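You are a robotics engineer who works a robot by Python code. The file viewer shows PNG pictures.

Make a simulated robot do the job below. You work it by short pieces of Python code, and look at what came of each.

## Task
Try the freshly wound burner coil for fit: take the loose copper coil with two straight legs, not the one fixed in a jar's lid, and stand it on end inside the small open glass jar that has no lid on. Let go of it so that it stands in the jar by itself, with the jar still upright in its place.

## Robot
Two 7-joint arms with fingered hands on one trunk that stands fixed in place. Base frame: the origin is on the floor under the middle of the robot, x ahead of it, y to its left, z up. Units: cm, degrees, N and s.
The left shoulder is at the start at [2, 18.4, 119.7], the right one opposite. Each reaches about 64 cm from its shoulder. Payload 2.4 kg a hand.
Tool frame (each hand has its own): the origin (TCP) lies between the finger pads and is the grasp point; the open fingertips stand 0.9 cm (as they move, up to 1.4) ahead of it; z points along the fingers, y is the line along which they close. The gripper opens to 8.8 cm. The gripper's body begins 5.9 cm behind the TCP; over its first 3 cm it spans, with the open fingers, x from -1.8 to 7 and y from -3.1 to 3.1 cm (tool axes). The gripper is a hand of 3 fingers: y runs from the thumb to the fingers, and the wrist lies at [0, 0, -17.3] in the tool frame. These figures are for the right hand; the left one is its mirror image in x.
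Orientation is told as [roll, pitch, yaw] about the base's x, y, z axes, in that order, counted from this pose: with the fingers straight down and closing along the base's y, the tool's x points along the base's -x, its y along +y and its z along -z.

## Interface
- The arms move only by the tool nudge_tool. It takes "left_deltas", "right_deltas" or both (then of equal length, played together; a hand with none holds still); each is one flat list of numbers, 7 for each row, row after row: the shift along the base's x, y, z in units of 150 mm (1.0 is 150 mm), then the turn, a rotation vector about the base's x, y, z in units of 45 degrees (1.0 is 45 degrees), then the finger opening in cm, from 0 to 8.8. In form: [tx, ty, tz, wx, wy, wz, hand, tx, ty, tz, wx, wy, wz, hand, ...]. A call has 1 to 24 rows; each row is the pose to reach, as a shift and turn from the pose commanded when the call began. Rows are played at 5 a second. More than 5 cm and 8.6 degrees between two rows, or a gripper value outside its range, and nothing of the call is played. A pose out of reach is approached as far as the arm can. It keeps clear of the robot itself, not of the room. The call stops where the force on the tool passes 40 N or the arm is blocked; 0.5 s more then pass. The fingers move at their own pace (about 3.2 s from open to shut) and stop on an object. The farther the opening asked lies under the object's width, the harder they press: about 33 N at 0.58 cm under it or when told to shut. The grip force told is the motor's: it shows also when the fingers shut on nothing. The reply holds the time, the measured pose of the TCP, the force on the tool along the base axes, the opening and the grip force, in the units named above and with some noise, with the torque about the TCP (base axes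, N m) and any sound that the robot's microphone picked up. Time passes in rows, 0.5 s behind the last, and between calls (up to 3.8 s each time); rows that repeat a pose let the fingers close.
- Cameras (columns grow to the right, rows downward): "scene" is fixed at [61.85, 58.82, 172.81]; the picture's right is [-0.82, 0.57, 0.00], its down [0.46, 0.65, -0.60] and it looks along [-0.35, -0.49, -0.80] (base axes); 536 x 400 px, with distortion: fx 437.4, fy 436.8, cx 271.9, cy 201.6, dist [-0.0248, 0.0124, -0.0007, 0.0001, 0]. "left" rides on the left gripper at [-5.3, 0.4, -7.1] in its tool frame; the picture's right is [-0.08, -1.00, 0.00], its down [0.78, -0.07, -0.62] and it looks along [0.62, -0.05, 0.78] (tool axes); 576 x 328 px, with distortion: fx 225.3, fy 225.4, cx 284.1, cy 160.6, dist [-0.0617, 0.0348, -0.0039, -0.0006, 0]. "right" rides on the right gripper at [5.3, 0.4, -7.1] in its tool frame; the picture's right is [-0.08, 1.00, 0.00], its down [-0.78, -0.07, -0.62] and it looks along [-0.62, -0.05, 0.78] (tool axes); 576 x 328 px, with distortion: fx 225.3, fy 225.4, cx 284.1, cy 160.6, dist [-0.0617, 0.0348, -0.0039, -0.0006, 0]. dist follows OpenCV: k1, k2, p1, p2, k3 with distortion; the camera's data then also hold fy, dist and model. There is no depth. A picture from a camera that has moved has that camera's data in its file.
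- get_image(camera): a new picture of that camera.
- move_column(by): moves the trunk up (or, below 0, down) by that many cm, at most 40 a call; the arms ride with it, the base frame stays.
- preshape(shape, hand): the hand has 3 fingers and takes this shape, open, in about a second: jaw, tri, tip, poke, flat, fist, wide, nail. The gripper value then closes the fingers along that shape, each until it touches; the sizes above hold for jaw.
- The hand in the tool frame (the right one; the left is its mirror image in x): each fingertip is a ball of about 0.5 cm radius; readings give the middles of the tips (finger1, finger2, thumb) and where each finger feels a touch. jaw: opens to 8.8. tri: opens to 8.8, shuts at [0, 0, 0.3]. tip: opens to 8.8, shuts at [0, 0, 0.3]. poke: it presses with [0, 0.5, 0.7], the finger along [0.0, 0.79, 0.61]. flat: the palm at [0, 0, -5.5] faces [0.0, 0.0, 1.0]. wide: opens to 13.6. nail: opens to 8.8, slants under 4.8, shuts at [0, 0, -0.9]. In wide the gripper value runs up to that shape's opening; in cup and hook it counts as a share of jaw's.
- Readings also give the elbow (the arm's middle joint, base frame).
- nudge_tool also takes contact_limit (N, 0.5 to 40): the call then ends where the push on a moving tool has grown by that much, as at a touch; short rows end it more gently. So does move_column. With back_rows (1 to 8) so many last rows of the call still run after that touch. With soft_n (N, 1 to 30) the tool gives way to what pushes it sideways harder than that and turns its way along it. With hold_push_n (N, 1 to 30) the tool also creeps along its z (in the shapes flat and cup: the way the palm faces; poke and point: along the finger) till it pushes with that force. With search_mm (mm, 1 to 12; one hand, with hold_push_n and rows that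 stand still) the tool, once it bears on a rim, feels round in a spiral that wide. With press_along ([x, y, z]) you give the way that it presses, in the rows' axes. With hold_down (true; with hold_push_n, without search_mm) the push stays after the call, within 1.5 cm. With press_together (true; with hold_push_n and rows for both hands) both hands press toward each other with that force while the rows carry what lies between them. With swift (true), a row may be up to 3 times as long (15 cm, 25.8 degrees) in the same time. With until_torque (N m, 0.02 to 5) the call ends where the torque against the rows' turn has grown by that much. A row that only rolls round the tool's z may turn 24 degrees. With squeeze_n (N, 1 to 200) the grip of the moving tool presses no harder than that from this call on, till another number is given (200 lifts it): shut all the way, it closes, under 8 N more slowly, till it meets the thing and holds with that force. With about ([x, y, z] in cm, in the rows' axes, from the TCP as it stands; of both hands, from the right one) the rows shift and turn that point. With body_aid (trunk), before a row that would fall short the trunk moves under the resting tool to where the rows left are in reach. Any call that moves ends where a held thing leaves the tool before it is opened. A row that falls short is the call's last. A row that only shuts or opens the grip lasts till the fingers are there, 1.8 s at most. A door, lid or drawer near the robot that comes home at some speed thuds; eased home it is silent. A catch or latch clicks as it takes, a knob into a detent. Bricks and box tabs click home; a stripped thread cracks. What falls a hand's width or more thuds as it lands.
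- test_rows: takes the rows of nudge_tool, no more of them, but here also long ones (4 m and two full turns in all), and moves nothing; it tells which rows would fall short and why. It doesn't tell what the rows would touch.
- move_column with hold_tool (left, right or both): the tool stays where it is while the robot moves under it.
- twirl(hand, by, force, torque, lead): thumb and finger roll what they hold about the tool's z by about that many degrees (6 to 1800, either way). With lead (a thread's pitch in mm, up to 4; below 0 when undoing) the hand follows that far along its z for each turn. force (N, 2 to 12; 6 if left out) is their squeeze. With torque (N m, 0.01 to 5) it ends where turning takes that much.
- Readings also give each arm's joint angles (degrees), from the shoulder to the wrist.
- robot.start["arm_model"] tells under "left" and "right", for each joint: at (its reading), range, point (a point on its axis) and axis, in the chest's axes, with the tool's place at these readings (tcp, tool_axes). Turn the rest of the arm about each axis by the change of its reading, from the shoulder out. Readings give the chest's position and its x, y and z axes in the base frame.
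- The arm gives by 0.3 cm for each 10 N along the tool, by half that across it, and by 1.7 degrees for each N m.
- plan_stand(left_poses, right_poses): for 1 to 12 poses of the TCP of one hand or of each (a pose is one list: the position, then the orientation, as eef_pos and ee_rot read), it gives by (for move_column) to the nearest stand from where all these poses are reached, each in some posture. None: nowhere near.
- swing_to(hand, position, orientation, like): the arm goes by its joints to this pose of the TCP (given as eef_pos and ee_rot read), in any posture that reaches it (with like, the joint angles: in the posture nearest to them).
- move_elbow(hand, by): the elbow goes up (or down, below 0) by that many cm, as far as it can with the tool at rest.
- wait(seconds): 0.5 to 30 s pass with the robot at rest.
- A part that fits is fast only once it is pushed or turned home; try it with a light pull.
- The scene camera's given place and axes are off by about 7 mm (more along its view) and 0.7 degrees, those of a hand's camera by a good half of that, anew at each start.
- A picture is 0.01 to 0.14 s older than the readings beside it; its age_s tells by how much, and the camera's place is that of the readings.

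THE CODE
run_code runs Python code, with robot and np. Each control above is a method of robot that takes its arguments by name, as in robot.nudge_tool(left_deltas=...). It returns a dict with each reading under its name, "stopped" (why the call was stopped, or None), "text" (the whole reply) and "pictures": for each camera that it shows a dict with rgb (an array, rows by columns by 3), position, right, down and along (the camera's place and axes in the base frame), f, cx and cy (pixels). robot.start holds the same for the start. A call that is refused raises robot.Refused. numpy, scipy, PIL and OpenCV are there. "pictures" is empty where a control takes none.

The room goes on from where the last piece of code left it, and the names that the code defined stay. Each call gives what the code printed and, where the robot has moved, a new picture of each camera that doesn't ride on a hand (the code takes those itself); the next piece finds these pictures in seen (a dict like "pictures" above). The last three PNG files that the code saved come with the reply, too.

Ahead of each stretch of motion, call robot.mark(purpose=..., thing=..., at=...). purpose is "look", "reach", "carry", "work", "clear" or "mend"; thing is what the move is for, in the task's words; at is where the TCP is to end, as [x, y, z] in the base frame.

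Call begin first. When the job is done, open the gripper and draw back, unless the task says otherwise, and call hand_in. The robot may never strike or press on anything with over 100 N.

Request:
begin()

```text
The code runs in /workdir/runs/start0.
time: 0.0
left_eef_pos: [27.96, 29.73, 134.87]
left_ee_rot: [0.0, 0.0, 0.0]
left_contact_force: [-0.2, -0.6, -0.4]
left_wrist_torque: [0.0, 0.02, 0.01]
left_width: 8.79
left_grip_force: 0.1
left_shape: jaw
left_fingertips: [[-0.79, 4.94, 0.25], [0.8, 4.91, 0.29], [0.03, -4.97, 0.29]]
left_joint angles: [163.5, -0.7, -37.0, 56.1, 11.1, -110.6, 58.2]
left_elbow: [10.76, 19.79, 142.19]
right_eef_pos: [32.64, 0.44, 128.77]
right_ee_rot: [0.1, 0.0, 0.0]
right_contact_force: [-0.4, 0.3, 0.3]
right_wrist_torque: [-0.02, -0.03, 0.0]
right_width: 8.82
right_grip_force: 0.1
right_shape: jaw
right_fingertips: [[0.8, 4.94, 0.39], [-0.8, 4.96, 0.37], [0.0, -5.0, 0.35]]
right_joint angles: [147.4, -10.2, 45.4, 44.9, -16.8, -104.1, -50.3]
right_elbow: [15.89, -12.31, 137.98]
trunk travel left (down, up): [-41.0, 42.0]
chest position: [0.03, -0.12, 119.71]
chest axes: [[1.0, 0.0, -0.0002], [0.0, 1.0, -0.0001], [0.0002, 0.0001, 1.0]]
at 0 s; pictures: scene
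```

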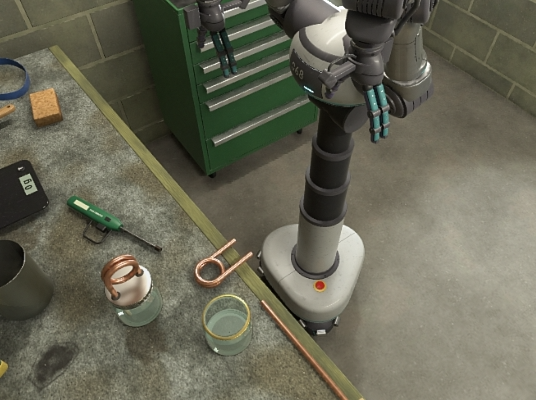

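```python
import numpy as np, cv2
from PIL import Image
print(robot.start.keys())
print(robot.start['arm_model'])
P={}
for c in ['scene','left','right']:
    r=robot.get_image(camera=c)
    p=r['pictures'][c]; P[c]=p
    print(c,{k:v for k,v in p.items() if k!='rgb'})
im=Image.fromarray(P['scene']['rgb'])
im.crop((160,210,310,380)).resize((900,1020),Image.BICUBIC).save('s.png')
Image.fromarray(P['left']['rgb']).resize((1152,656),Image.BICUBIC).save('l.png')
Image.fromarray(P['right']['rgb']).resize((1152,656),Image.BICUBIC).save('r.png')
```

```text
dict_keys(['stopped', 'text', 'time', 'left_eef_pos', 'left_ee_rot', 'left_contact_force', 'left_wrist_torque', 'left_width', 'left_grip_force', 'left_shape', 'left_fingertips', 'left_joint angles', 'left_elbow', 'right_eef_pos', 'right_ee_rot', 'right_contact_force', 'right_wrist_torque', 'right_width', 'right_grip_force', 'right_shape', 'right_fingertips', 'right_joint angles', 'right_elbow', 'trunk travel left (down, up)', 'chest position', 'chest axes', 'pictures', 'arm_model'])
{'left': {'at': [163.51, -0.73, -37.01, 56.14, 11.12, -110.62, 58.24], 'range': [[-66.0, 170.0], [-23.0, 147.0], [-147.0, 147.0], [2.0, 144.0], [-164.0, 164.0], [-115.0, 115.0], [-172.0, 172.0]], 'point': [[1.97, 12.31, 0.02], [1.97, 18.42, 0.03], [4.01, 18.33, 6.91], [10.77, 19.69, 22.39], [15.89, 22.26, 27.28], [27.83, 29.66, 32.57], [27.84, 29.66, 27.07]], 'axis': [[0.0, -1.0, -0.0001], [-0.9589, 0.0, 0.2836], [-0.2836, 0.0129, -0.9589], [-0.5743, 0.7985, 0.1806], [-0.7957, -0.4926, -0.3524], [0.5264, -0.8502, -0.0001], [-0.0002, -0.0003, 1.0]], 'slides': [False, False, False, False, False, False, False], 'tcp': [27.84, 29.67, 15.26], 'tool_axes': [[-1.0, -0.0001, -0.0002], [-0.0001, 1.0, 0.0003], [0.0002, 0.0003, -1.0]]}, 'right': {'at': [147.38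, -10.17, 45.42, 44.94, -16.82, -104.09, -50.28], 'range': [[-66.0, 170.0], [-23.0, 147.0], [-147.0, 147.0], [2.0, 144.0], [-164.0, 164.0], [-115.0, 115.0], [-172.0, 172.0]], 'point': [[1.97, -12.33, 0.02], [1.97, -18.44, 0.02], [5.78, -17.18, 5.97], [16.03, -12.38, 18.59], [21.31, -8.97, 22.75], [32.5, 0.34, 26.43], [32.51, 0.34, 20.93]], 'axis': [[0.0, -1.0, -0.0001], [0.8424, 0.0, -0.5388], [0.5304, 0.1765, 0.8292], [-0.6668, 0.6909, 0.2794], [0.7453, 0.6202, 0.245], [0.6394, -0.7689, 0.0012], [0.002, 0.0001, -1.0]], 'slides': [False, False, False, False, False, False, False], 'tcp': [32.53, 0.34, 9.12], 'tool_axes': [[-1.0, -0.0005, -0.002], [-0.0005, 1.0, 0.0001], [0.002, 0.0001, -1.0]]}}
scene {'position': array([ 61.85,  58.82, 172.81]), 'right': array([-0.8197,  0.5728,  0.    ]), 'down': array([ 0.4566,  0.6535, -0.6037]), 'along': array([-0.3458, -0.4949, -0.7972]), 'f': 437.4, 'cx': 271.9, 'cy': 201.6, 'fy': 436.8, 'dist': array([-0.0248,  0.0124, -0.0007,  0.0001,  0.    ]), 'model': 'radial', 'age_s': 0.019}
left {'position': array([ 33.04,  30.08, 142.03]), 'right': array([ 0.0843, -0.9964, -0.0014]), 'down': array([-0.7804, -0.067 ,  0.6216]), 'along': array([-0.6195, -0.0513, -0.7834]), 'f': 225.3, 'cx': 284.1, 'cy': 160.6, 'fy': 225.4, 'dist': array([-0.0617,  0.0348, -0.0039, -0.0006,  0.    ]), 'model': 'radial', 'age_s': 0.038}
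right {'position': array([ 27.22,   0.68, 135.89]), 'right': array([0.0831, 0.9965, 0.0015]), 'down': array([ 0.78  , -0.0659,  0.6223]), 'along': array([ 0.6203, -0.0506, -0.7827]), 'f': 225.3, 'cx': 284.1, 'cy': 160.6, 'fy': 225.4, 'dist': array([-0.0617,  0.0348, -0.0039, -0.0006,  0.    ]), 'model': 'radial', 'age_s': 0.046}
at 0 s; pictures: s.png, l.png, r.png
```

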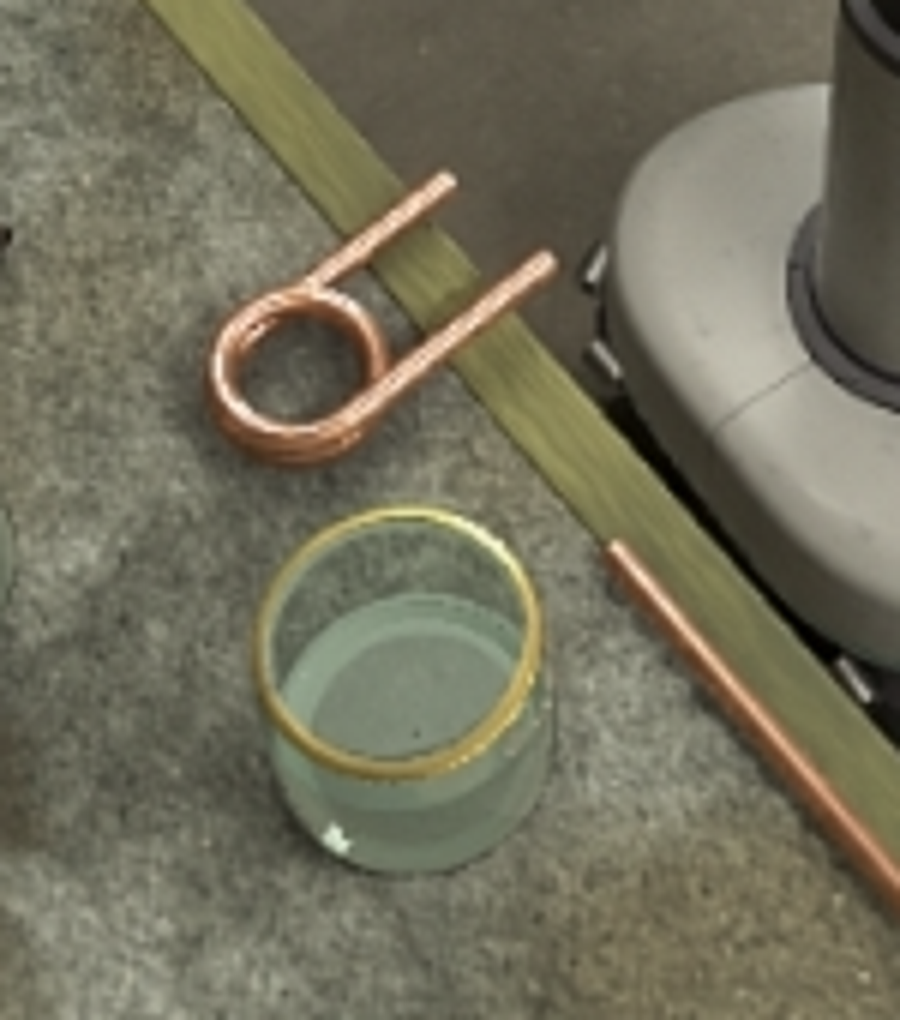

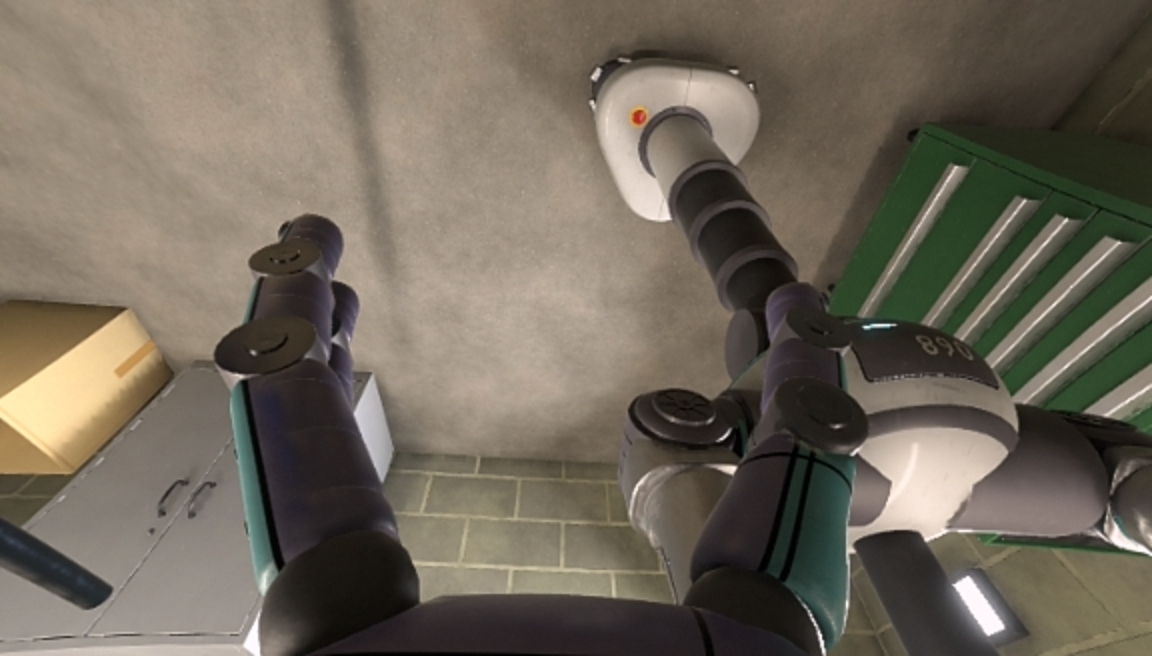

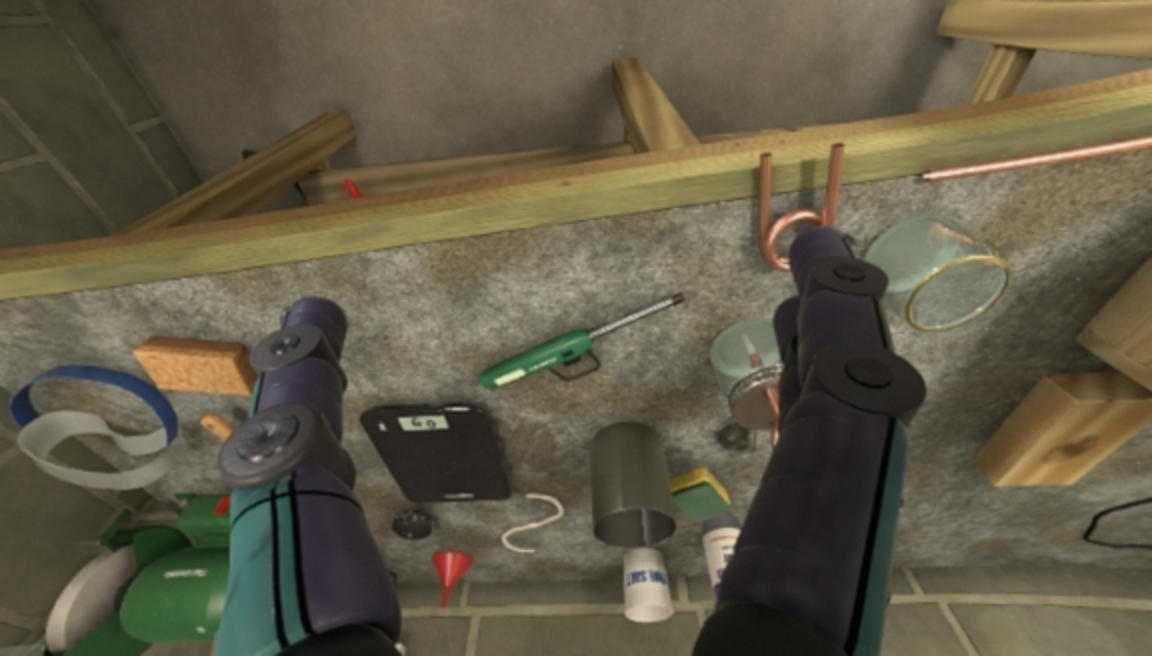

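```python
def ray(p,u,v):
    K=np.array([[p['f'],0,p['cx']],[0,p['fy'],p['cy']],[0,0,1]])
    x,y=cv2.undistortPoints(np.array([[[u,v]]],float),K,np.array(p['dist'],float))[0,0]
    d=x*p['right']+y*p['down']+p['along']
    return np.array(p['position'],float),d/np.linalg.norm(d)
def proj(p,X):
    X=np.atleast_2d(X)-p['position']
    C=np.stack([X@p['right'],X@p['down'],X@p['along']],1)
    K=np.array([[p['f'],0,p['cx']],[0,p['fy'],p['cy']],[0,0,1]])
    return cv2.projectPoints(C,np.zeros(3),np.zeros(3),K,np.array(p['dist'],float))[0][:,0]
def tri(*rs):
    A=np.zeros((3,3));b=np.zeros(3)
    for o,d in rs:
        M=np.eye(3)-np.outer(d,d);A+=M;b+=M@o
    X=np.linalg.solve(A,b)
    return X,[np.linalg.norm(np.cross(X-o,d)) for o,d in rs]
def onz(p,u,v,z):
    o,d=ray(p,u,v);return o+d*(z-o[2])/d[2]
def avg(c,n=6):
    ps=[robot.get_image(camera=c)['pictures'][c] for i in range(n)]
    p=dict(ps[0]);p['rgb']=np.mean([q['rgb'] for q in ps],0).astype(np.uint8)
    for k in ['position','right','down','along']: p[k]=np.mean([q[k] for q in ps],0)
    return p
def crop(p,box,s,name,pts=None,grid=10):
    x0,y0,x1,y1=box
    a=cv2.resize(p['rgb'][y0:y1,x0:x1],None,fx=s,fy=s,interpolation=cv2.INTER_CUBIC).copy()
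    for x in range((x0//grid+1)*grid,x1,grid):
        X=int((x-x0+.5)*s);cv2.line(a,(X,0),(X,8),(255,255,0),1);cv2.putText(a,str(x),(X-12,20),0,.4,(255,255,0),1)
    for y in range((y0//grid+1)*grid,y1,grid):
        Y=int((y-y0+.5)*s);cv2.line(a,(0,Y),(8,Y),(255,255,0),1);cv2.putText(a,str(y),(10,Y+4),0,.4,(255,255,0),1)
    if pts is not None:
        for u,v in pts: cv2.circle(a,(int(round((u-x0+.5)*s)),int(round((v-y0+.5)*s))),1,(0,255,255),-1)
    Image.fromarray(a).save(name)
S0=avg('scene');R0=avg('right')
crop(S0,(180,225,280,365),8,'s.png')
crop(R0,(360,60,520,180),7,'r.png')
crop(S0,(85,240,185,340),8,'s2.png')
```

```text
at 0 s; pictures: s.png, r.png, s2.png
```

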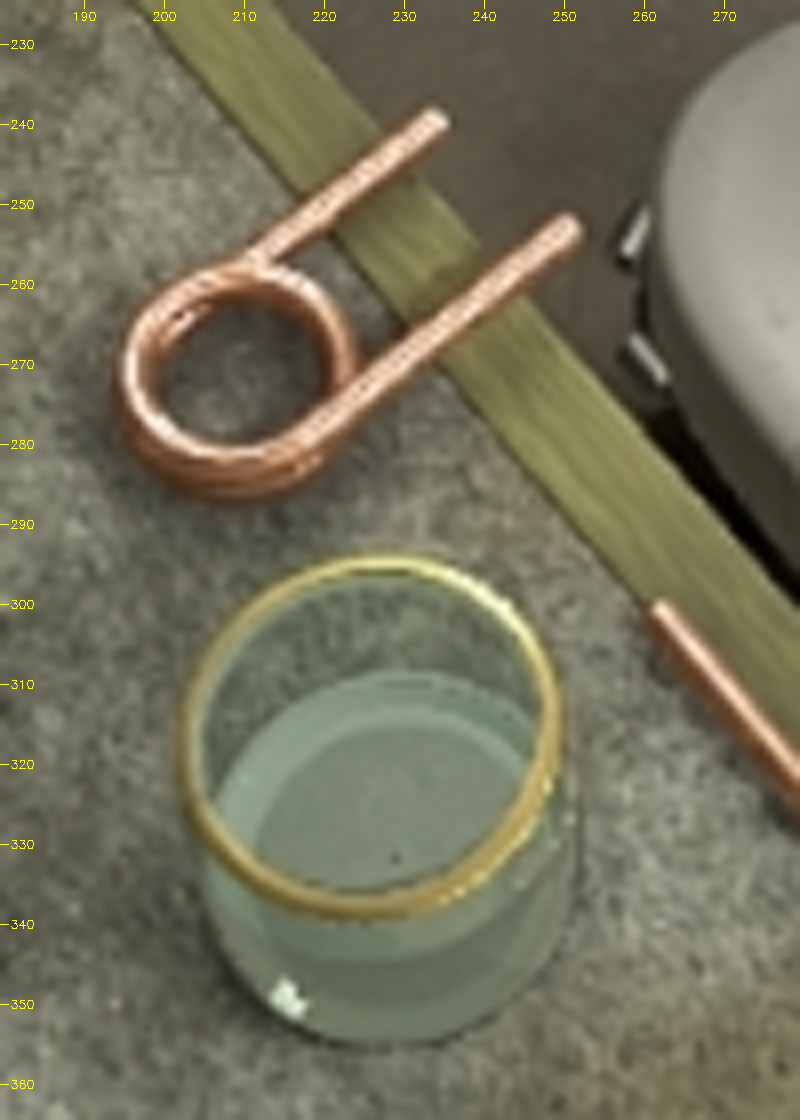

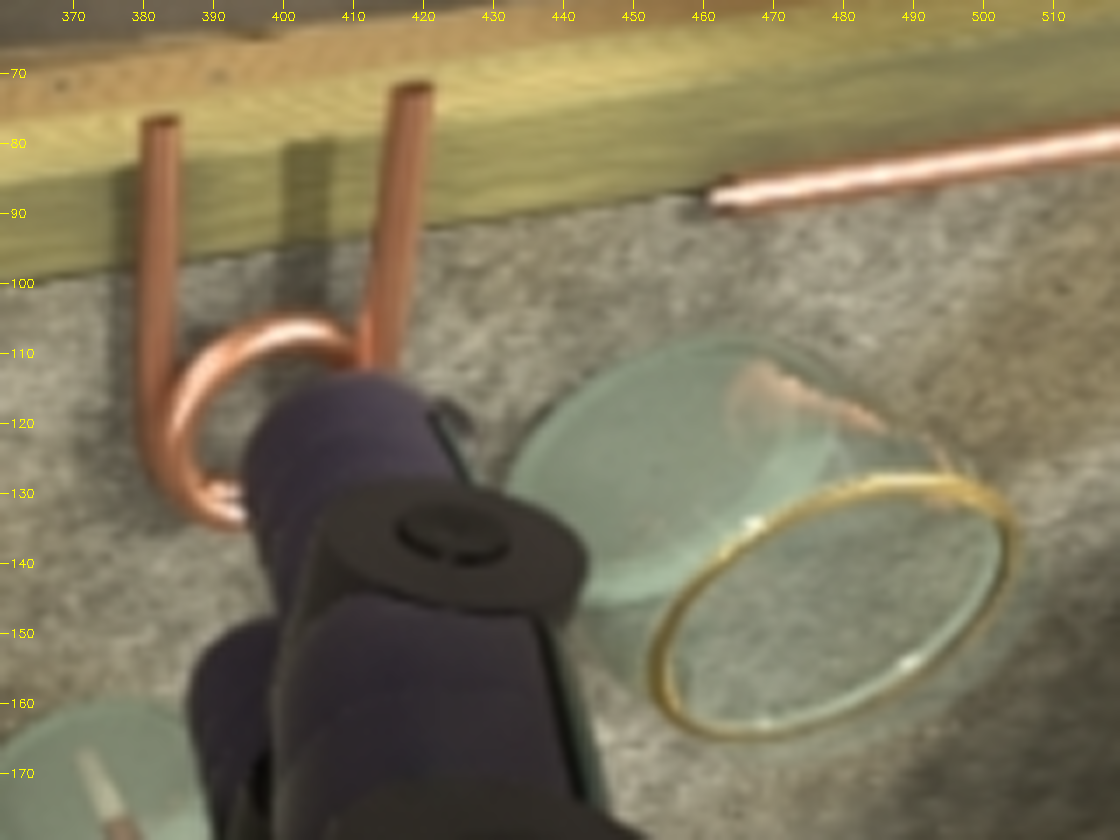

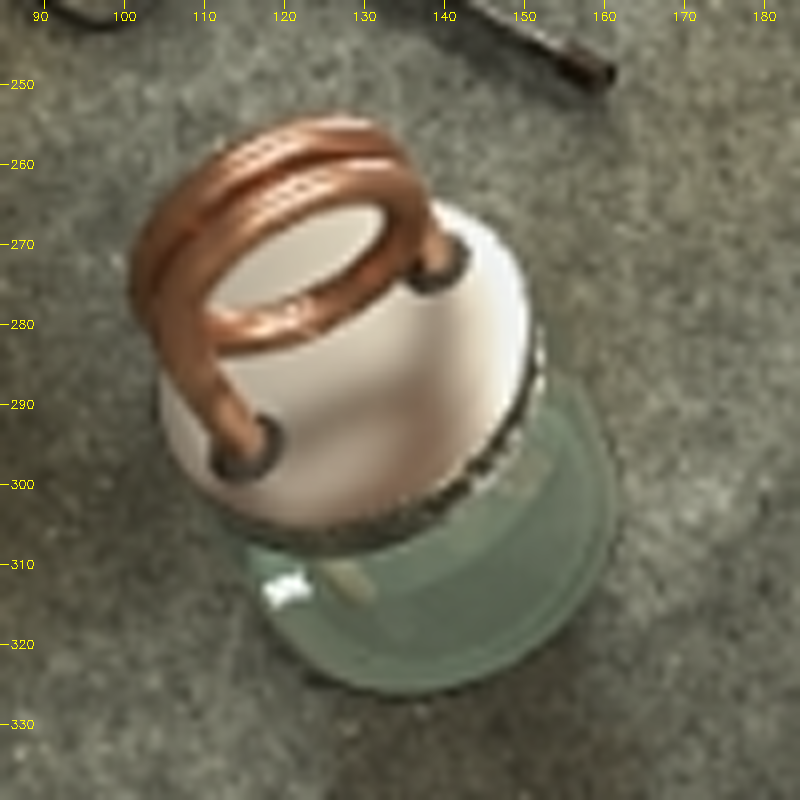

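```python
def c2(box,s,X,Y): return (box[0]+X/s-.5, box[1]+Y/s-.5)
bs=(180,225);br=(360,60)
for n,a,b in [('legA',(441,120),(161,122)),('legB',(574,226),(412,89)),('rod',(658,606),(712,198))]:
    print(n,tri(ray(S0,*c2(bs,8,*a)),ray(R0,*c2(br,7,*b))))
print('lighter',tri(ray(S0,161,249.5),ray(R0,341.3,148.2)))
from scipy.optimize import least_squares
rs=[c2(bs,8,*q) for q in [(385,563),(460,578),(520,625),(553,715),(530,810),(460,885),(360,908),(260,882),(200,815),(187,745),(215,655),(290,587)]]
rr=[c2(br,7,*q) for q in [(915,483),(985,495),(1012,540),(985,605),(920,670),(830,720),(740,738),(680,720),(656,670),(685,595),(755,528),(830,495)]]
def circ(c,r,n=400):
    t=np.linspace(0,2*np.pi,n);return np.c_[c[0]+r*np.cos(t),c[1]+r*np.sin(t),np.full(n,c[2])]
def res(x):
    out=[]
    for p,q in [(S0,rs),(R0,rr)]:
        for u,v in q:
            X=onz(p,u,v,x[2]);out.append(np.linalg.norm(X[:2]-x[:2])-x[3])
    return out
o=least_squares(res,[50,30,100,3.5]);print(o.x,np.round(o.fun,2))
for z in [92,93,94,95,96]:
    print(z,'edge',[onz(S0,*q,z).round(1) for q in [(57,45),(213,225),(279.5,314),(364,399)]])
```

```text
legA (array([40.93153465, 16.0811783 , 98.07732923]), [np.float64(0.16724673955383676), np.float64(0.16724673955384048)])
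legB (array([40.19770914, 21.23503117, 99.34377995]), [np.float64(0.22047492751776676), np.float64(0.22047492751776462)])
rod (array([43.84326607, 30.15330181, 98.27650721]), [np.float64(0.19744197310685604), np.float64(0.19744197310685435)])
lighter (array([54.37859441, 10.08956683, 98.82170414]), [np.float64(0.01810348060779815), np.float64(0.018103480607801568)])
[ 51.78632543  31.7970272  105.21335324   3.77941808] [-0.08 -0.14 -0.23 -0.32 -0.31 -0.15 -0.12  0.07  0.18  0.17  0.12  0.02
  0.12  0.29  0.32  0.15  0.03 -0.03 -0.09 -0.19 -0.18 -0.01  0.21  0.17]
92 edge [array([ 47.2, -82.6,  92. ]), array([41.3,  6.5, 92. ]), array([41.3, 32. , 92. ]), array([38.3, 53.1, 92. ])]
93 edge [array([ 47.4, -80.9,  93. ]), array([41.6,  7.2, 93. ]), array([41.6, 32.3, 93. ]), array([38.6, 53.1, 93. ])]
94 edge [array([ 47.6, -79.1,  94. ]), array([41.8,  7.8, 94. ]), array([41.8, 32.7, 94. ]), array([38.9, 53.2, 94. ])]
95 edge [array([ 47.8, -77.4,  95. ]), array([42.1,  8.4, 95. ]), array([42.1, 33. , 95. ]), array([39.2, 53.3, 95. ])]
96 edge [array([ 47.9, -75.6,  96. ]), array([42.3,  9.1, 96. ]), array([42.3, 33.3, 96. ]), array([39.5, 53.4, 96. ])]
at 0 s; pictures: none, as the robot has not moved
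```

```python
zt=97.7
ring=[c2(bs,8,*q) for q in [(250,275),(310,293),(343,355),(240,455),(165,428),(133,370),(160,310)]]
for q in ring: print(onz(S0,*q,99.1).round(2))
print('legA',[onz(S0,*c2(bs,8,*q),98.1).round(2) for q in [(441,120),(260,255)]],[onz(R0,*c2(br,7,*q),98.1).round(2) for q in [(161,122),(156,400)]])
print('legB',[onz(S0,*c2(bs,8,*q),99.35).round(2) for q in [(574,226),(320,428)]],[onz(R0,*c2(br,7,*q),99.35).round(2) for q in [(412,89),(387,360)]])
# lidded jar
for z in [105,106,107]:
    print(z,[onz(S0,*c2((85,240),8,*q),z).round(1) for q in [(245,447),(432,262),(528,320),(440,465),(320,525),(160,400)]])
print('bottom',[onz(S0,*c2((85,240),8,*q),zt).round(1) for q in [(618,500),(540,645),(410,693),(280,635)]])
print('bottom open',[onz(S0,*c2(bs,8,*q),zt).round(1) for q in [(582,830),(520,980),(380,1043),(240,975)]])
print('bottom open R',[onz(R0,*c2(br,7,*q),zt).round(1) for q in [(510,490),(580,395),(730,337),(600,605)]])
for a in [0,15,25,35]:
  for yaw in [0]:
    print(a,robot.plan_stand(left_poses=[[48.5,19.5,99,0,a,yaw],[51.8,31.8,116,0,a-90,15],[51.8,31.8,106.5,0,a-90,15]])['text'])
```

```text
[47.46 17.67 99.1 ]
[46.53 18.92 99.1 ]
[46.74 20.81 99.1 ]
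[50.06 21.69 99.1 ]
[51.15 20.08 99.1 ]
[51.02 18.32 99.1 ]
[49.71 17.27 99.1 ]
legA [array([41.07, 16.  , 98.1 ]), array([46.78, 16.77, 98.1 ])] [array([40.78, 16.16, 98.1 ]), array([48.27, 17.38, 98.1 ])]
legB [array([40.39, 21.12, 99.35]), array([48.22, 22.28, 99.35])] [array([40.01, 21.34, 99.35]), array([46.89, 22.63, 99.35])]
105 [array([ 65.3,  17.9, 105. ]), array([ 60.3,  16.1, 105. ]), array([ 59.2,  18.6, 105. ]), array([ 62.1,  20.6, 105. ]), array([ 64.8,  20.4, 105. ]), array([ 66.4,  15.8, 105. ])]
106 [array([ 65.3,  18.5, 106. ]), array([ 60.3,  16.7, 106. ]), array([ 59.2,  19.2, 106. ]), array([ 62.1,  21.1, 106. ]), array([ 64.7,  21. , 106. ]), array([ 66.3,  16.5, 106. ])]
107 [array([ 65.2,  19.1, 107. ]), array([ 60.3,  17.4, 107. ]), array([ 59.2,  19.7, 107. ]), array([ 62.1,  21.7, 107. ]), array([ 64.7,  21.5, 107. ]), array([ 66.3,  17.1, 107. ])]
bottom [array([59.2, 19.6, 97.7]), array([62.2, 21.8, 97.7]), array([65.1, 21.1, 97.7]), array([66.9, 18.2, 97.7])]
bottom open [array([48.2, 33.3, 97.7]), array([51.2, 35.3, 97.7]), array([54.4, 34.7, 97.7]), array([56.1, 31.8, 97.7])]
bottom open R [array([52.2, 28.3, 97.7]), array([49.3, 29.3, 97.7]), array([47.9, 32.8, 97.7]), array([56.5, 32.5, 97.7])]
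0 by: None
15 by: None
25 by: None
35 by: None
at 0 s; pictures: scene
```

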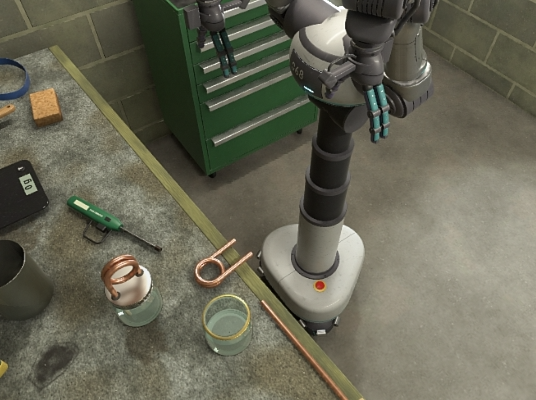

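```python
from scipy.spatial.transform import Rotation as Ro, Slerp
RZ=np.diag([-1.,1,-1])
def Rm(rpy): return Ro.from_euler('xyz',rpy,degrees=True).as_matrix()@RZ
def rpy(R): return Ro.from_matrix(R@RZ).as_euler('xyz',degrees=True)
def mkrows(p0,R0_,poses):
    out=[]
    for p,R,w in poses:
        out+=list((np.array(p)-p0)/15)+list(Ro.from_matrix(R@R0_.T).as_rotvec(degrees=True)/45)+[w]
    return [float(x) for x in out]
cp=np.array(robot.start['left_eef_pos']);cR=Rm(robot.start['left_ee_rot'])
for a in [-4,-6,-8,-10,-12,-15]:
    ps=[([47.5,19.7,108],Rm([0,a,2]),8),([49.6,19.7,99.0],Rm([0,a,2]),8),([49,19.7,104],Rm([0,a-10,2]),8),([50,24,116],Rm([0,-70,10]),8),([52,31.8,117],Rm([0,-89,15]),8),([52,31.8,107],Rm([0,-89,15]),8)]
    r=robot.test_rows(left_deltas=mkrows(cp,cR,ps));print(a,r['text'])
```

```text
-4 every row is in reach
left fingertips at the last pose, as now bent (base frame): [[50.9, 36.6, 107.8], [50.9, 36.6, 106.2], [53.5, 27.0, 107.0]]
-6 every row is in reach
left fingertips at the last pose, as now bent (base frame): [[50.9, 36.6, 107.8], [50.9, 36.6, 106.2], [53.5, 27.0, 107.0]]
-8 every row is in reach
left fingertips at the last pose, as now bent (base frame): [[50.9, 36.6, 107.8], [50.9, 36.6, 106.2], [53.5, 27.0, 107.0]]
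-10 every row is in reach
left fingertips at the last pose, as now bent (base frame): [[50.9, 36.6, 107.8], [50.9, 36.6, 106.2], [53.5, 27.0, 107.0]]
-12 every row is in reach
left fingertips at the last pose, as now bent (base frame): [[50.9, 36.6, 107.8], [50.9, 36.6, 106.2], [53.5, 27.0, 107.0]]
-15 every row is in reach
left fingertips at the last pose, as now bent (base frame): [[50.9, 36.6, 107.8], [50.9, 36.6, 106.2], [53.5, 27.0, 107.0]]
at 0 s; pictures: scene
```

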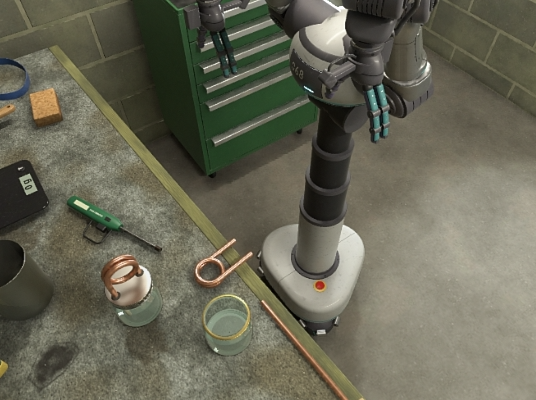

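```python
M=robot.start['arm_model']['left']
def fk(q,chest=np.array(robot.start['chest position'])):
    T=np.eye(4);pts=[]
    for i in range(7):
        a=np.array(M['axis'][i]);a=a/np.linalg.norm(a);p=np.array(M['point'][i])
        pts.append(T[:3,:3]@p+T[:3,3]+chest)
        R=Ro.from_rotvec(a*np.radians(q[i]-M['at'][i])).as_matrix()
        A=np.eye(4);A[:3,:3]=R;A[:3,3]=p-R@p;T=T@A
    return T[:3,:3]@np.array(M['tcp'])+T[:3,3]+chest,T[:3,:3]@np.array(M['tool_axes']).T,pts
for e in [2,5,10,15,20,25,30]:
    q=list(M['at']);q[3]=e;_,_,pts=fk(q);print(e,np.linalg.norm(pts[5]-pts[1]).round(2))
sh=fk(M['at'])[2][1];print(sh)
for a in [2,0,-2,-4,-6,-8,-10]:
    w=np.array([49.6,19.7,99.2])-17.3*Rm([0,a,2])[:,2]
    ps=[([47.5,19.7,108],Rm([0,a,2]),8),([49.6,19.7,99.2],Rm([0,a,2]),8)]
    print(a,np.linalg.norm(w-sh).round(2),robot.test_rows(left_deltas=mkrows(cp,cR,ps))['text'][:200])
```

```text
2 46.08
5 46.18
10 46.27
15 46.28
20 46.21
25 46.04
30 45.78
[  2.    18.3  119.74]
2 48.33 left hand would fall short: row 2 (row 2: the arm is stretched; short by 7.9 cm and 0.0 degrees; no clear posture reaches the last pose from here; it does with the tool turned by [22.0, -20.0, -1.0] d
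0 47.73 left hand would fall short: row 2 (row 2: the arm is stretched; short by 4.6 cm and 0.0 degrees; no clear posture reaches the last pose from here; it does with the tool turned by [22.0, -20.0, 0.0] de
-2 47.13 left hand would fall short: row 2 (row 2: the arm is stretched; short by 2.2 cm and 0.0 degrees; no clear posture reaches the last pose from here; it does with the tool turned by [1.0, -15.0, 0.0] deg
-4 46.53 every row is in reach
left fingertips at the last pose, as now bent (base frame): [[50.2, 24.6, 99.0], [48.6, 24.5, 98.9], [49.7, 14.7, 98.9]]
-6 45.93 every row is in reach
left fingertips at the last pose, as now bent (base frame): [[50.2, 24.6, 99.0], [48.6, 24.5, 98.9], [49.7, 14.7, 98.9]]
-8 45.34 every row is in reach
left fingertips at the last pose, as now bent (base frame): [[50.2, 24.6, 99.1], [48.6, 24.5, 98.8], [49.7, 14.7, 98.9]]
-10 44.75 every row is in reach
left fingertips at the last pose, as now bent (base frame): [[50.2, 24.6, 99.1], [48.6, 24.5, 98.8], [49.7, 14.7, 98.9]]
at 0 s; pictures: scene
```

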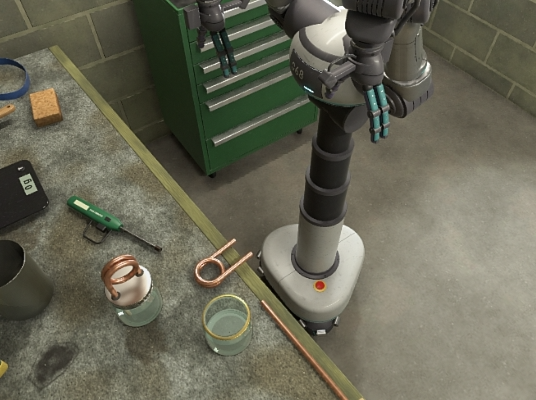

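```python
def show(r):
    print('stopped',r['stopped'],'t',r['time'])
    for k in ['left_eef_pos','left_ee_rot','left_contact_force','left_wrist_torque','left_width','left_grip_force','left_fingertips','left_joint angles','left_elbow','chest position']:
        print(' ',k,r.get(k))
    for k in r:
        if k not in robot.start: print(' ',k,r[k])
def line(p0,Ra,p1,Rb,w0,w1,n,ease=True):
    sl=Slerp([0,1],Ro.from_matrix([Ra,Rb]));out=[]
    for i in range(1,n+1):
        t=i/n;s=t*t*(3-2*t) if ease else t
        out.append((np.array(p0)*(1-s)+np.array(p1)*s,sl(s).as_matrix(),w0+(w1-w0)*s))
    return out
def play(ps,**kw):
    global cp,cR,last
    r=robot.nudge_tool(left_deltas=mkrows(cp,cR,ps),**kw)
    if r['stopped'] is None: cp,cR=np.array(ps[-1][0],float),ps[-1][1]
    else: cp,cR=np.array(r['left_eef_pos']),Rm(r['left_ee_rot'])
    last=r;show(r);return r
robot.mark(purpose='reach',thing='loose copper coil',at=[49.6,19.7,99.1])
r=play(line(cp,cR,[48.7,19.7,106.5],Rm([0,-7,2]),8.0,8.0,14))
L1=avg('left');S1=avg('scene');R1=avg('right');r1=r
crop(L1,(0,0,576,328),2,'l.png',grid=50)
def tips(r): return np.array(r['left_eef_pos'])+np.array(r['left_fingertips'])@Rm(r['left_ee_rot']).T
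crop(S1,(150,190,280,320),7,'s.png',pts=proj(S1,tips(r)))
crop(R1,(350,60,520,190),6,'r.png',pts=proj(R1,tips(r)))
```

```text
stopped None t 3.2
  left_eef_pos [48.72, 19.65, 106.34]
  left_ee_rot [0.2, -6.7, 1.8]
  left_contact_force [1.3, 0.3, -0.6]
  left_wrist_torque [0.01, -0.03, 0.0]
  left_width 7.85
  left_grip_force 0.0
  left_fingertips [[-0.81, 4.52, 0.23], [0.77, 4.54, 0.26], [0.02, -4.63, 0.23]]
  left_joint angles [113.5, -7.2, -24.4, 42.2, 27.0, -68.5, 80.6]
  left_elbow [24.85, 16.34, 126.97]
  chest position [0.03, -0.13, 119.71]
  left joints allow a turn about the tool's z of [270.0, -100.0]
at 3 s; pictures: scene, l.png, s.png, r.png
```

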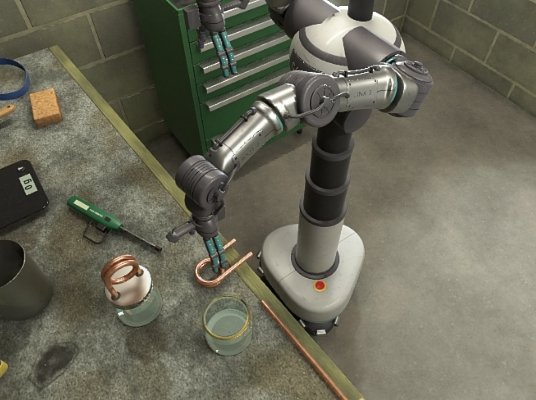

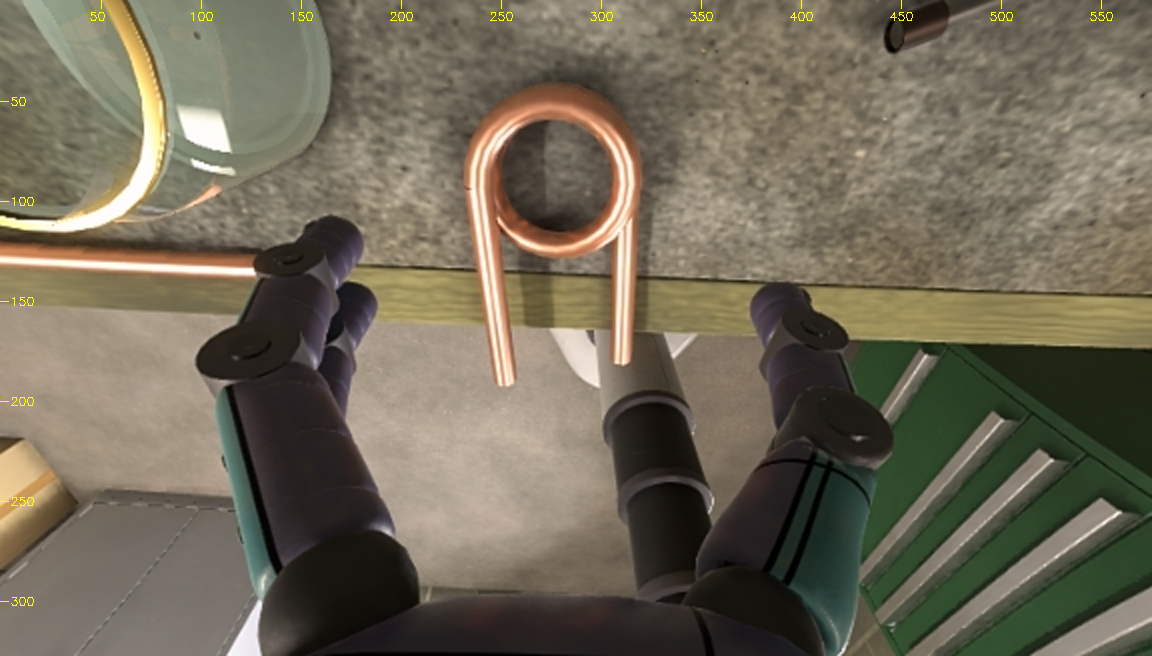

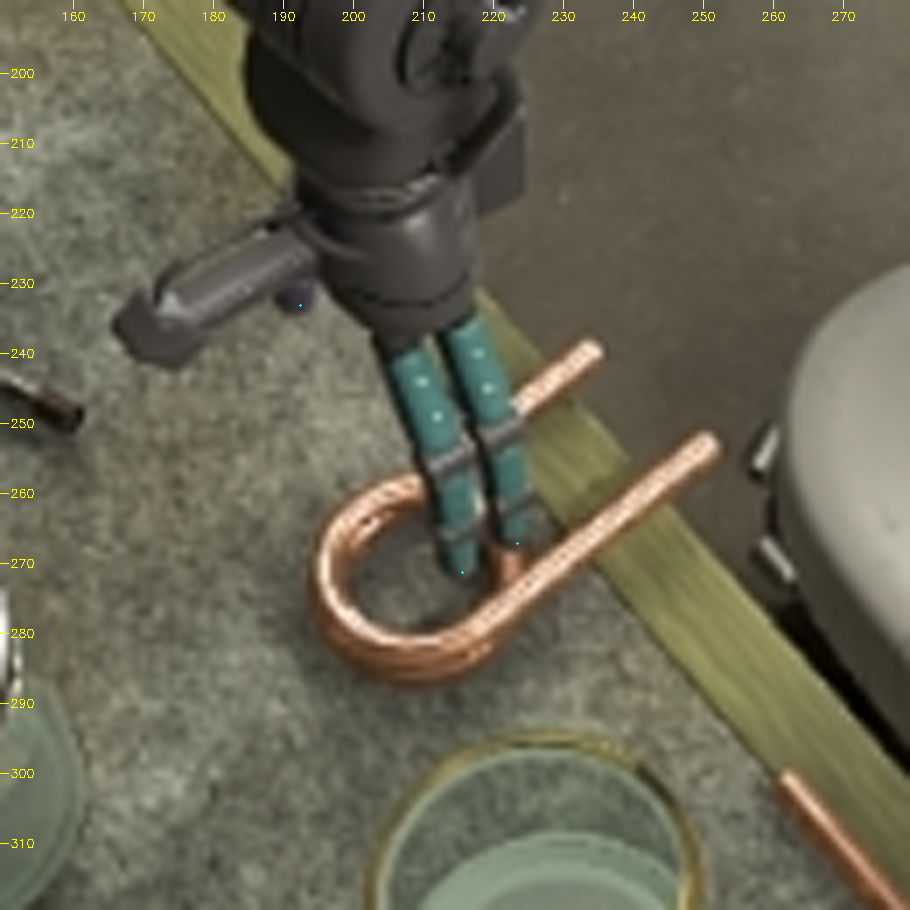

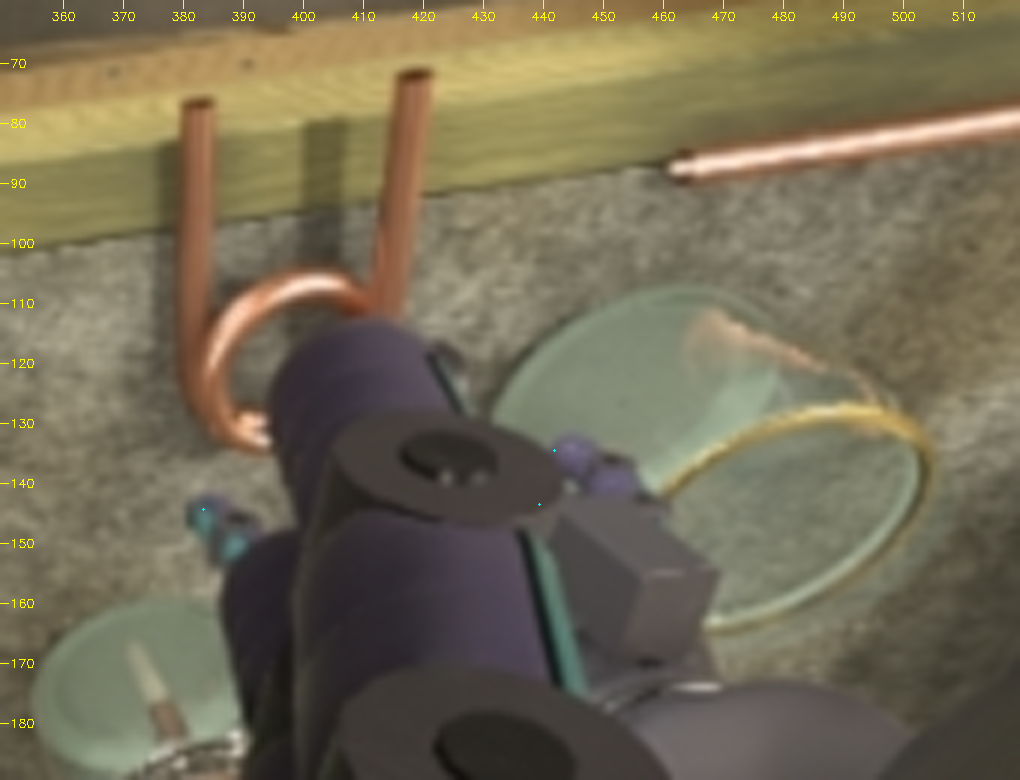

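```python
crop(L1,(210,30,340,200),6,'l.png')
crop(L1,(0,0,200,170),5,'l2.png',pts=proj(L1,tips(r1)))
crop(L1,(350,0,500,180),5,'l3.png',pts=proj(L1,tips(r1)))
print({k:v for k,v in L1.items() if k!='rgb'})
```

```text
{'position': array([ 53.18,  20.19, 114.28]), 'right': array([ 0.1154, -0.9932,  0.0088]), 'down': array([-0.8455, -0.0936,  0.5256]), 'along': array([-0.5213, -0.0681, -0.8506]), 'f': 225.3, 'cx': 284.1, 'cy': 160.6, 'fy': 225.4, 'dist': array([-0.0617,  0.0348, -0.0039, -0.0006,  0.    ]), 'model': 'radial', 'age_s': 0.043}
at 3 s; pictures: l.png, l2.png, l3.png
```

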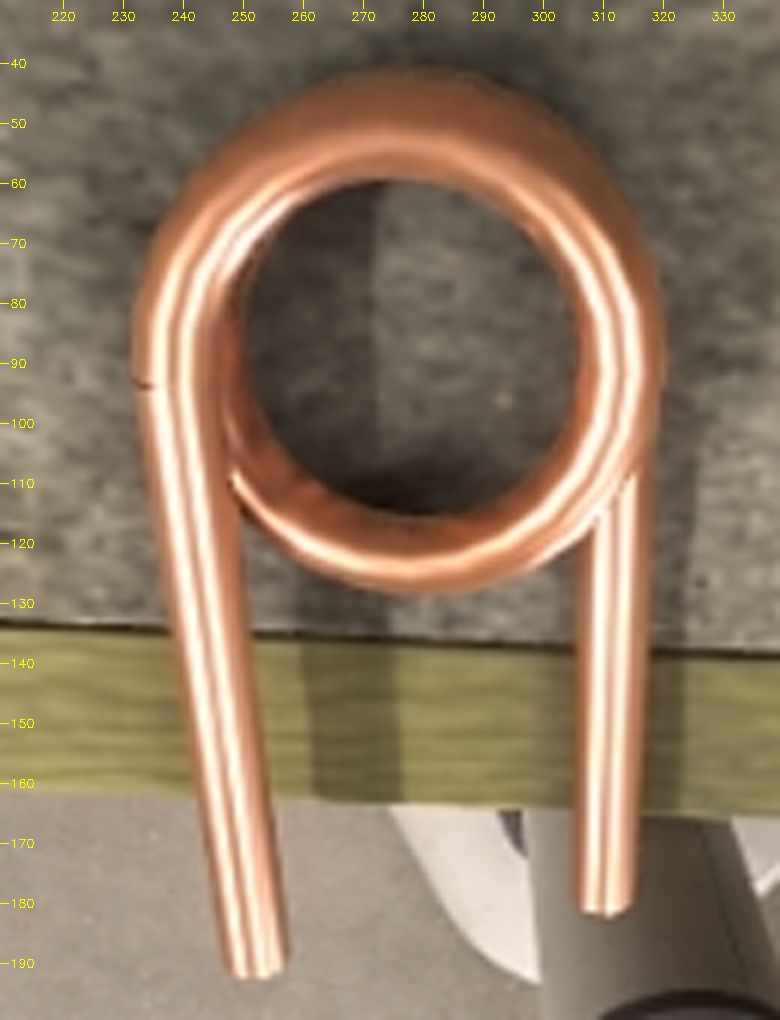

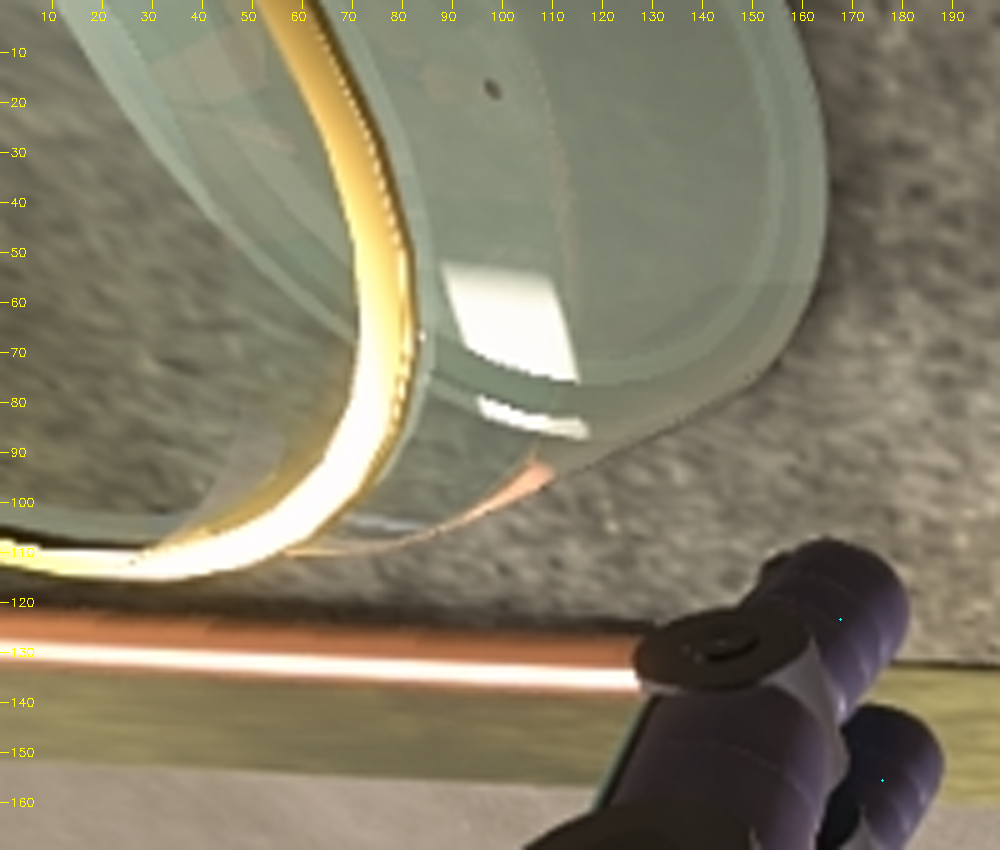

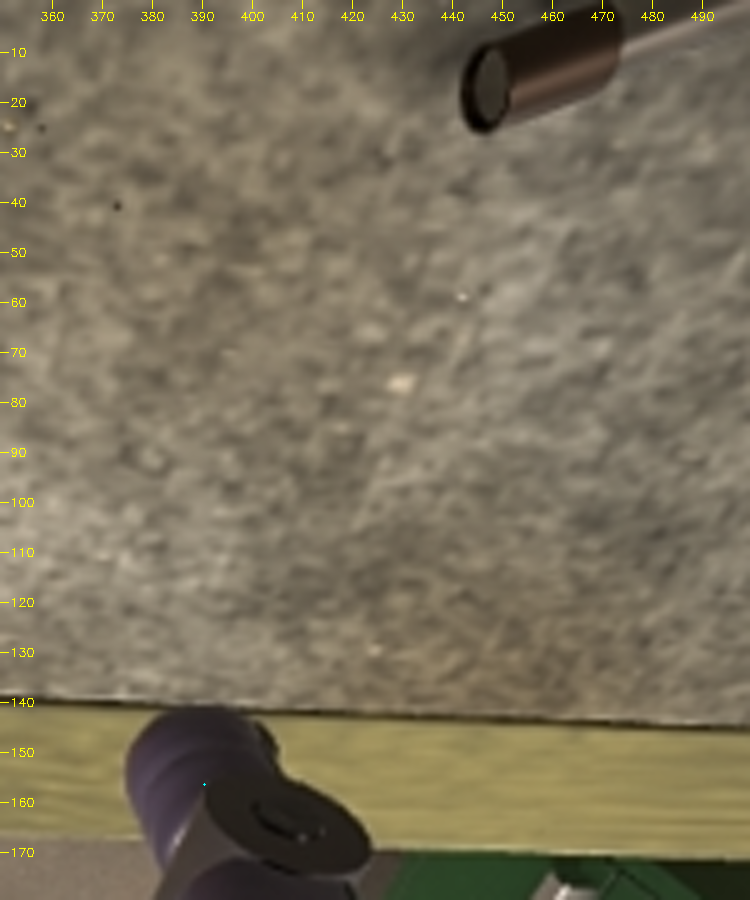

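```python
def adj(p,d):
    q=dict(p);A=np.stack([p['right'],p['down'],p['along']],1)
    q['position']=p['position']+A@d[:3]
    B=A@Ro.from_rotvec(np.radians(d[3:6])).as_matrix()
    q['right'],q['down'],q['along']=B.T;return q
def coil_local(Rr,pt,L,n=240,m=60):
    t=np.linspace(0,3*np.pi,n)
    h=np.c_[Rr*np.sin(t),-Rr*np.cos(t),pt*(t/(2*np.pi)-.75)]
    a=np.c_[np.linspace(-L,0,m),np.full(m,-Rr),np.full(m,-.75*pt)]
    b=np.c_[np.linspace(0,-L,m),np.full(m,Rr),np.full(m,.75*pt)]
    return a,h,b
def coil(c):
    R=Ro.from_euler('xyz',c[3:6],degrees=True).as_matrix()
    return [q@R.T+c[:3] for q in coil_local(*c[6:9])]
def rdist(p,uv,C):
    o,d=ray(p,*uv);V=C-o;dep=V@d;W=V-np.outer(dep,d)
    a=W[:-1];e=W[1:]-a;t=np.clip(-(a*e).sum(1)/((e*e).sum(1)+1e-12),0,1)
    D=np.linalg.norm(a+e*t[:,None],axis=1);i=D.argmin();return D[i],p['f']/dep[i]
bl=(210,30)
edgesL=[c2(bl,6,*q) for q in [(400,67),(300,95),(215,160),(155,245),(132,340),(145,470),(170,635),(198,800),(220,950),(287,950),(268,790),(252,630),(243,540),(410,595),(320,573),(520,568),(577,650),(577,800),(578,900),(634,900),(641,800),(650,650),(659,480),(666,350),(640,230),(580,140),(500,86),(390,181),(500,210),(565,290),(579,370),(540,460),(410,517),(300,475),(243,350)]]
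cenS=ring+[c2(bs,8,*q) for q in [(350,188),(450,325)]]
cenR=[c2(br,7,*q) for q in [(158,280),(398,250),(295,332),(215,368)]]
rimL=[c2((0,0),5,*q) for q in [(292,0),(352,130),(383,260),(384,380),(345,475),(270,535),(150,566),(0,556)]]
T1=tips(r1)
def res(x):
    S,R,L=adj(S0,x[0:6]),adj(R0,x[6:12]),adj(L1,x[12:18])
    c=x[18:28];a,h,b=coil(c);C=np.vstack([a,h,b]);rim=circ(x[28:31],x[31],120)
    out=list(x[0:3]/np.array([.4,.4,.7]))+list(x[3:6]/.45)+list(x[6:9]/.3)+list(x[9:12]/.35)+list(x[12:15]/.25)+list(x[15:18]/.3)
    for uv in edgesL:
        d,k=rdist(L,uv,C);out.append((d-c[9])*k/.6)
    for p,q in [(S,cenS),(R,cenR)]:
        for uv in q:
            d,k=rdist(p,uv,C);out.append(d*k/.8)
    for p,q,s in [(S,rs,.5),(R,rr,.5),(L,rimL,1.5)]:
        for uv in q:
            d,k=rdist(p,uv,rim);out.append(d*k/s)
    def o(p,X,uv,s=.5): out.extend((proj(p,X)[0]-uv)/s)
    o(S,a[0],c2(bs,8,441,120));o(R,a[0],c2(br,7,161,122));o(L,a[0],c2(bl,6,606,901),1)
    o(S,b[-1],c2(bs,8,574,226));o(R,b[-1],c2(br,7,412,89));o(L,b[-1],c2(bl,6,255,961),1)
    o(S,x[32:35],(160.2,249.2));o(R,x[32:35],(341.3,148.2),.8);o(L,x[32:35],(446.7,17.2))
    o(S,x[35:38],c2(bs,8,396,858));o(L,x[35:38],(98,17.4))
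    o(S,T1[2],(191.7,231.8),.7);o(S,T1[0],(215,269.4),.7);o(S,T1[1],(223,265),.7)
    o(R,T1[2],(383.6,145),.7);o(R,T1[1],(445,135.3),.7)
    o(L,T1[0],(166.5,122),1.5);o(L,T1[1],(176,152.5),1.5);o(L,T1[2],(388.5,154),1.5)
    return np.array(out)
x0=np.r_[np.zeros(18),48.85,19.7,98.7,0,0,8.5,2.5,.85,8.3,.4,51.8,31.8,105.2,3.78,54.4,10.1,98.8,52.5,32,97.7]
o=least_squares(res,x0,loss='soft_l1',diff_step=None,x_scale=1.0);X=o.x
np.set_printoptions(precision=2,suppress=True,linewidth=150)
print(o.cost,X[:18].reshape(3,6),'\ncoil',X[18:28],'\nrim',X[28:32],'\n',X[32:]);print(o.fun)
print('sd',np.sqrt(np.diag(np.linalg.inv(o.jac.T@o.jac)))[18:])
C=np.vstack(coil(X[18:28]));print('lowest',C[:,2].min()-X[27],C[0],C[-1])
crop(L1,(210,30,340,200),6,'l.png',pts=proj(adj(L1,X[12:18]),C))
crop(S0,(180,225,280,365),8,'s.png',pts=proj(adj(S0,X[:6]),np.vstack([C,circ(X[28:31],X[31],100)])))
```

```text
19.738615419187457 [[ 0.13 -0.02 -0.85 -0.18  0.03 -0.2 ]
 [ 0.29 -0.1   0.68  0.08 -0.33  0.04]
 [ 0.04  0.11 -0.05 -0.06  0.05  0.03]] 
coil [49.05 19.99 98.27 -6.58 -0.01  8.62  2.52  1.24  8.46  0.48] 
rim [ 52.01  31.89 104.52   3.79] 
 [54.62 10.04 98.29 52.05 31.9  97.35]
[ 0.33 -0.06 -1.21 -0.4   0.07 -0.44  0.97 -0.34  2.26  0.23 -0.94  0.11  0.17  0.42 -0.22 -0.21  0.17  0.1   0.52  0.1  -1.6  -0.75  0.06  0.61
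  0.7   0.11  0.58 -0.59 -0.34  0.65  1.16 -0.34 -0.03 -2.35  0.12 -0.61 -1.38 -0.36  0.19  0.68  0.98  0.2  -0.77 -0.45  0.11  0.45 -0.39 -0.03
  0.26  1.52  0.71 -1.26 -0.37  0.71  1.24  0.07  1.43  1.47  0.12  0.29  0.12  0.17  0.04  0.57  0.02  0.09  0.26  0.22  0.19  0.31  0.59  0.18
  0.77  0.    0.41  0.    0.27  0.54  0.59  0.75  0.94  0.05  0.12  0.16  0.37  0.08  0.39  0.09  0.87  0.18  0.59  0.34  0.07  0.09  0.14  0.3
  0.01  0.34 -0.28 -0.01  0.09  0.23 -0.32 -0.43  0.17 -0.53  0.38 -0.03  0.43  0.16  0.14 -0.13 -0.08  0.02 -0.02 -0.05  0.13 -0.07  0.01 -0.05
  0.62 -0.78 -0.19 -0.64 -0.46 -0.18  1.79 -0.16 -0.27 -0.67  0.22 -0.88 -0.46  0.3  -0.05 -0.32]
sd [0.06 0.05 0.17 1.   0.84 0.3  0.03 0.08 0.09 0.01 0.07 0.11 0.1  0.04 0.08 0.16 0.23 0.08 0.12 0.18]
lowest 97.12165139509224 [41.08 16.15 97.63] [40.3 21.3 98.9]
at 3 s; pictures: l.png, s.png
```

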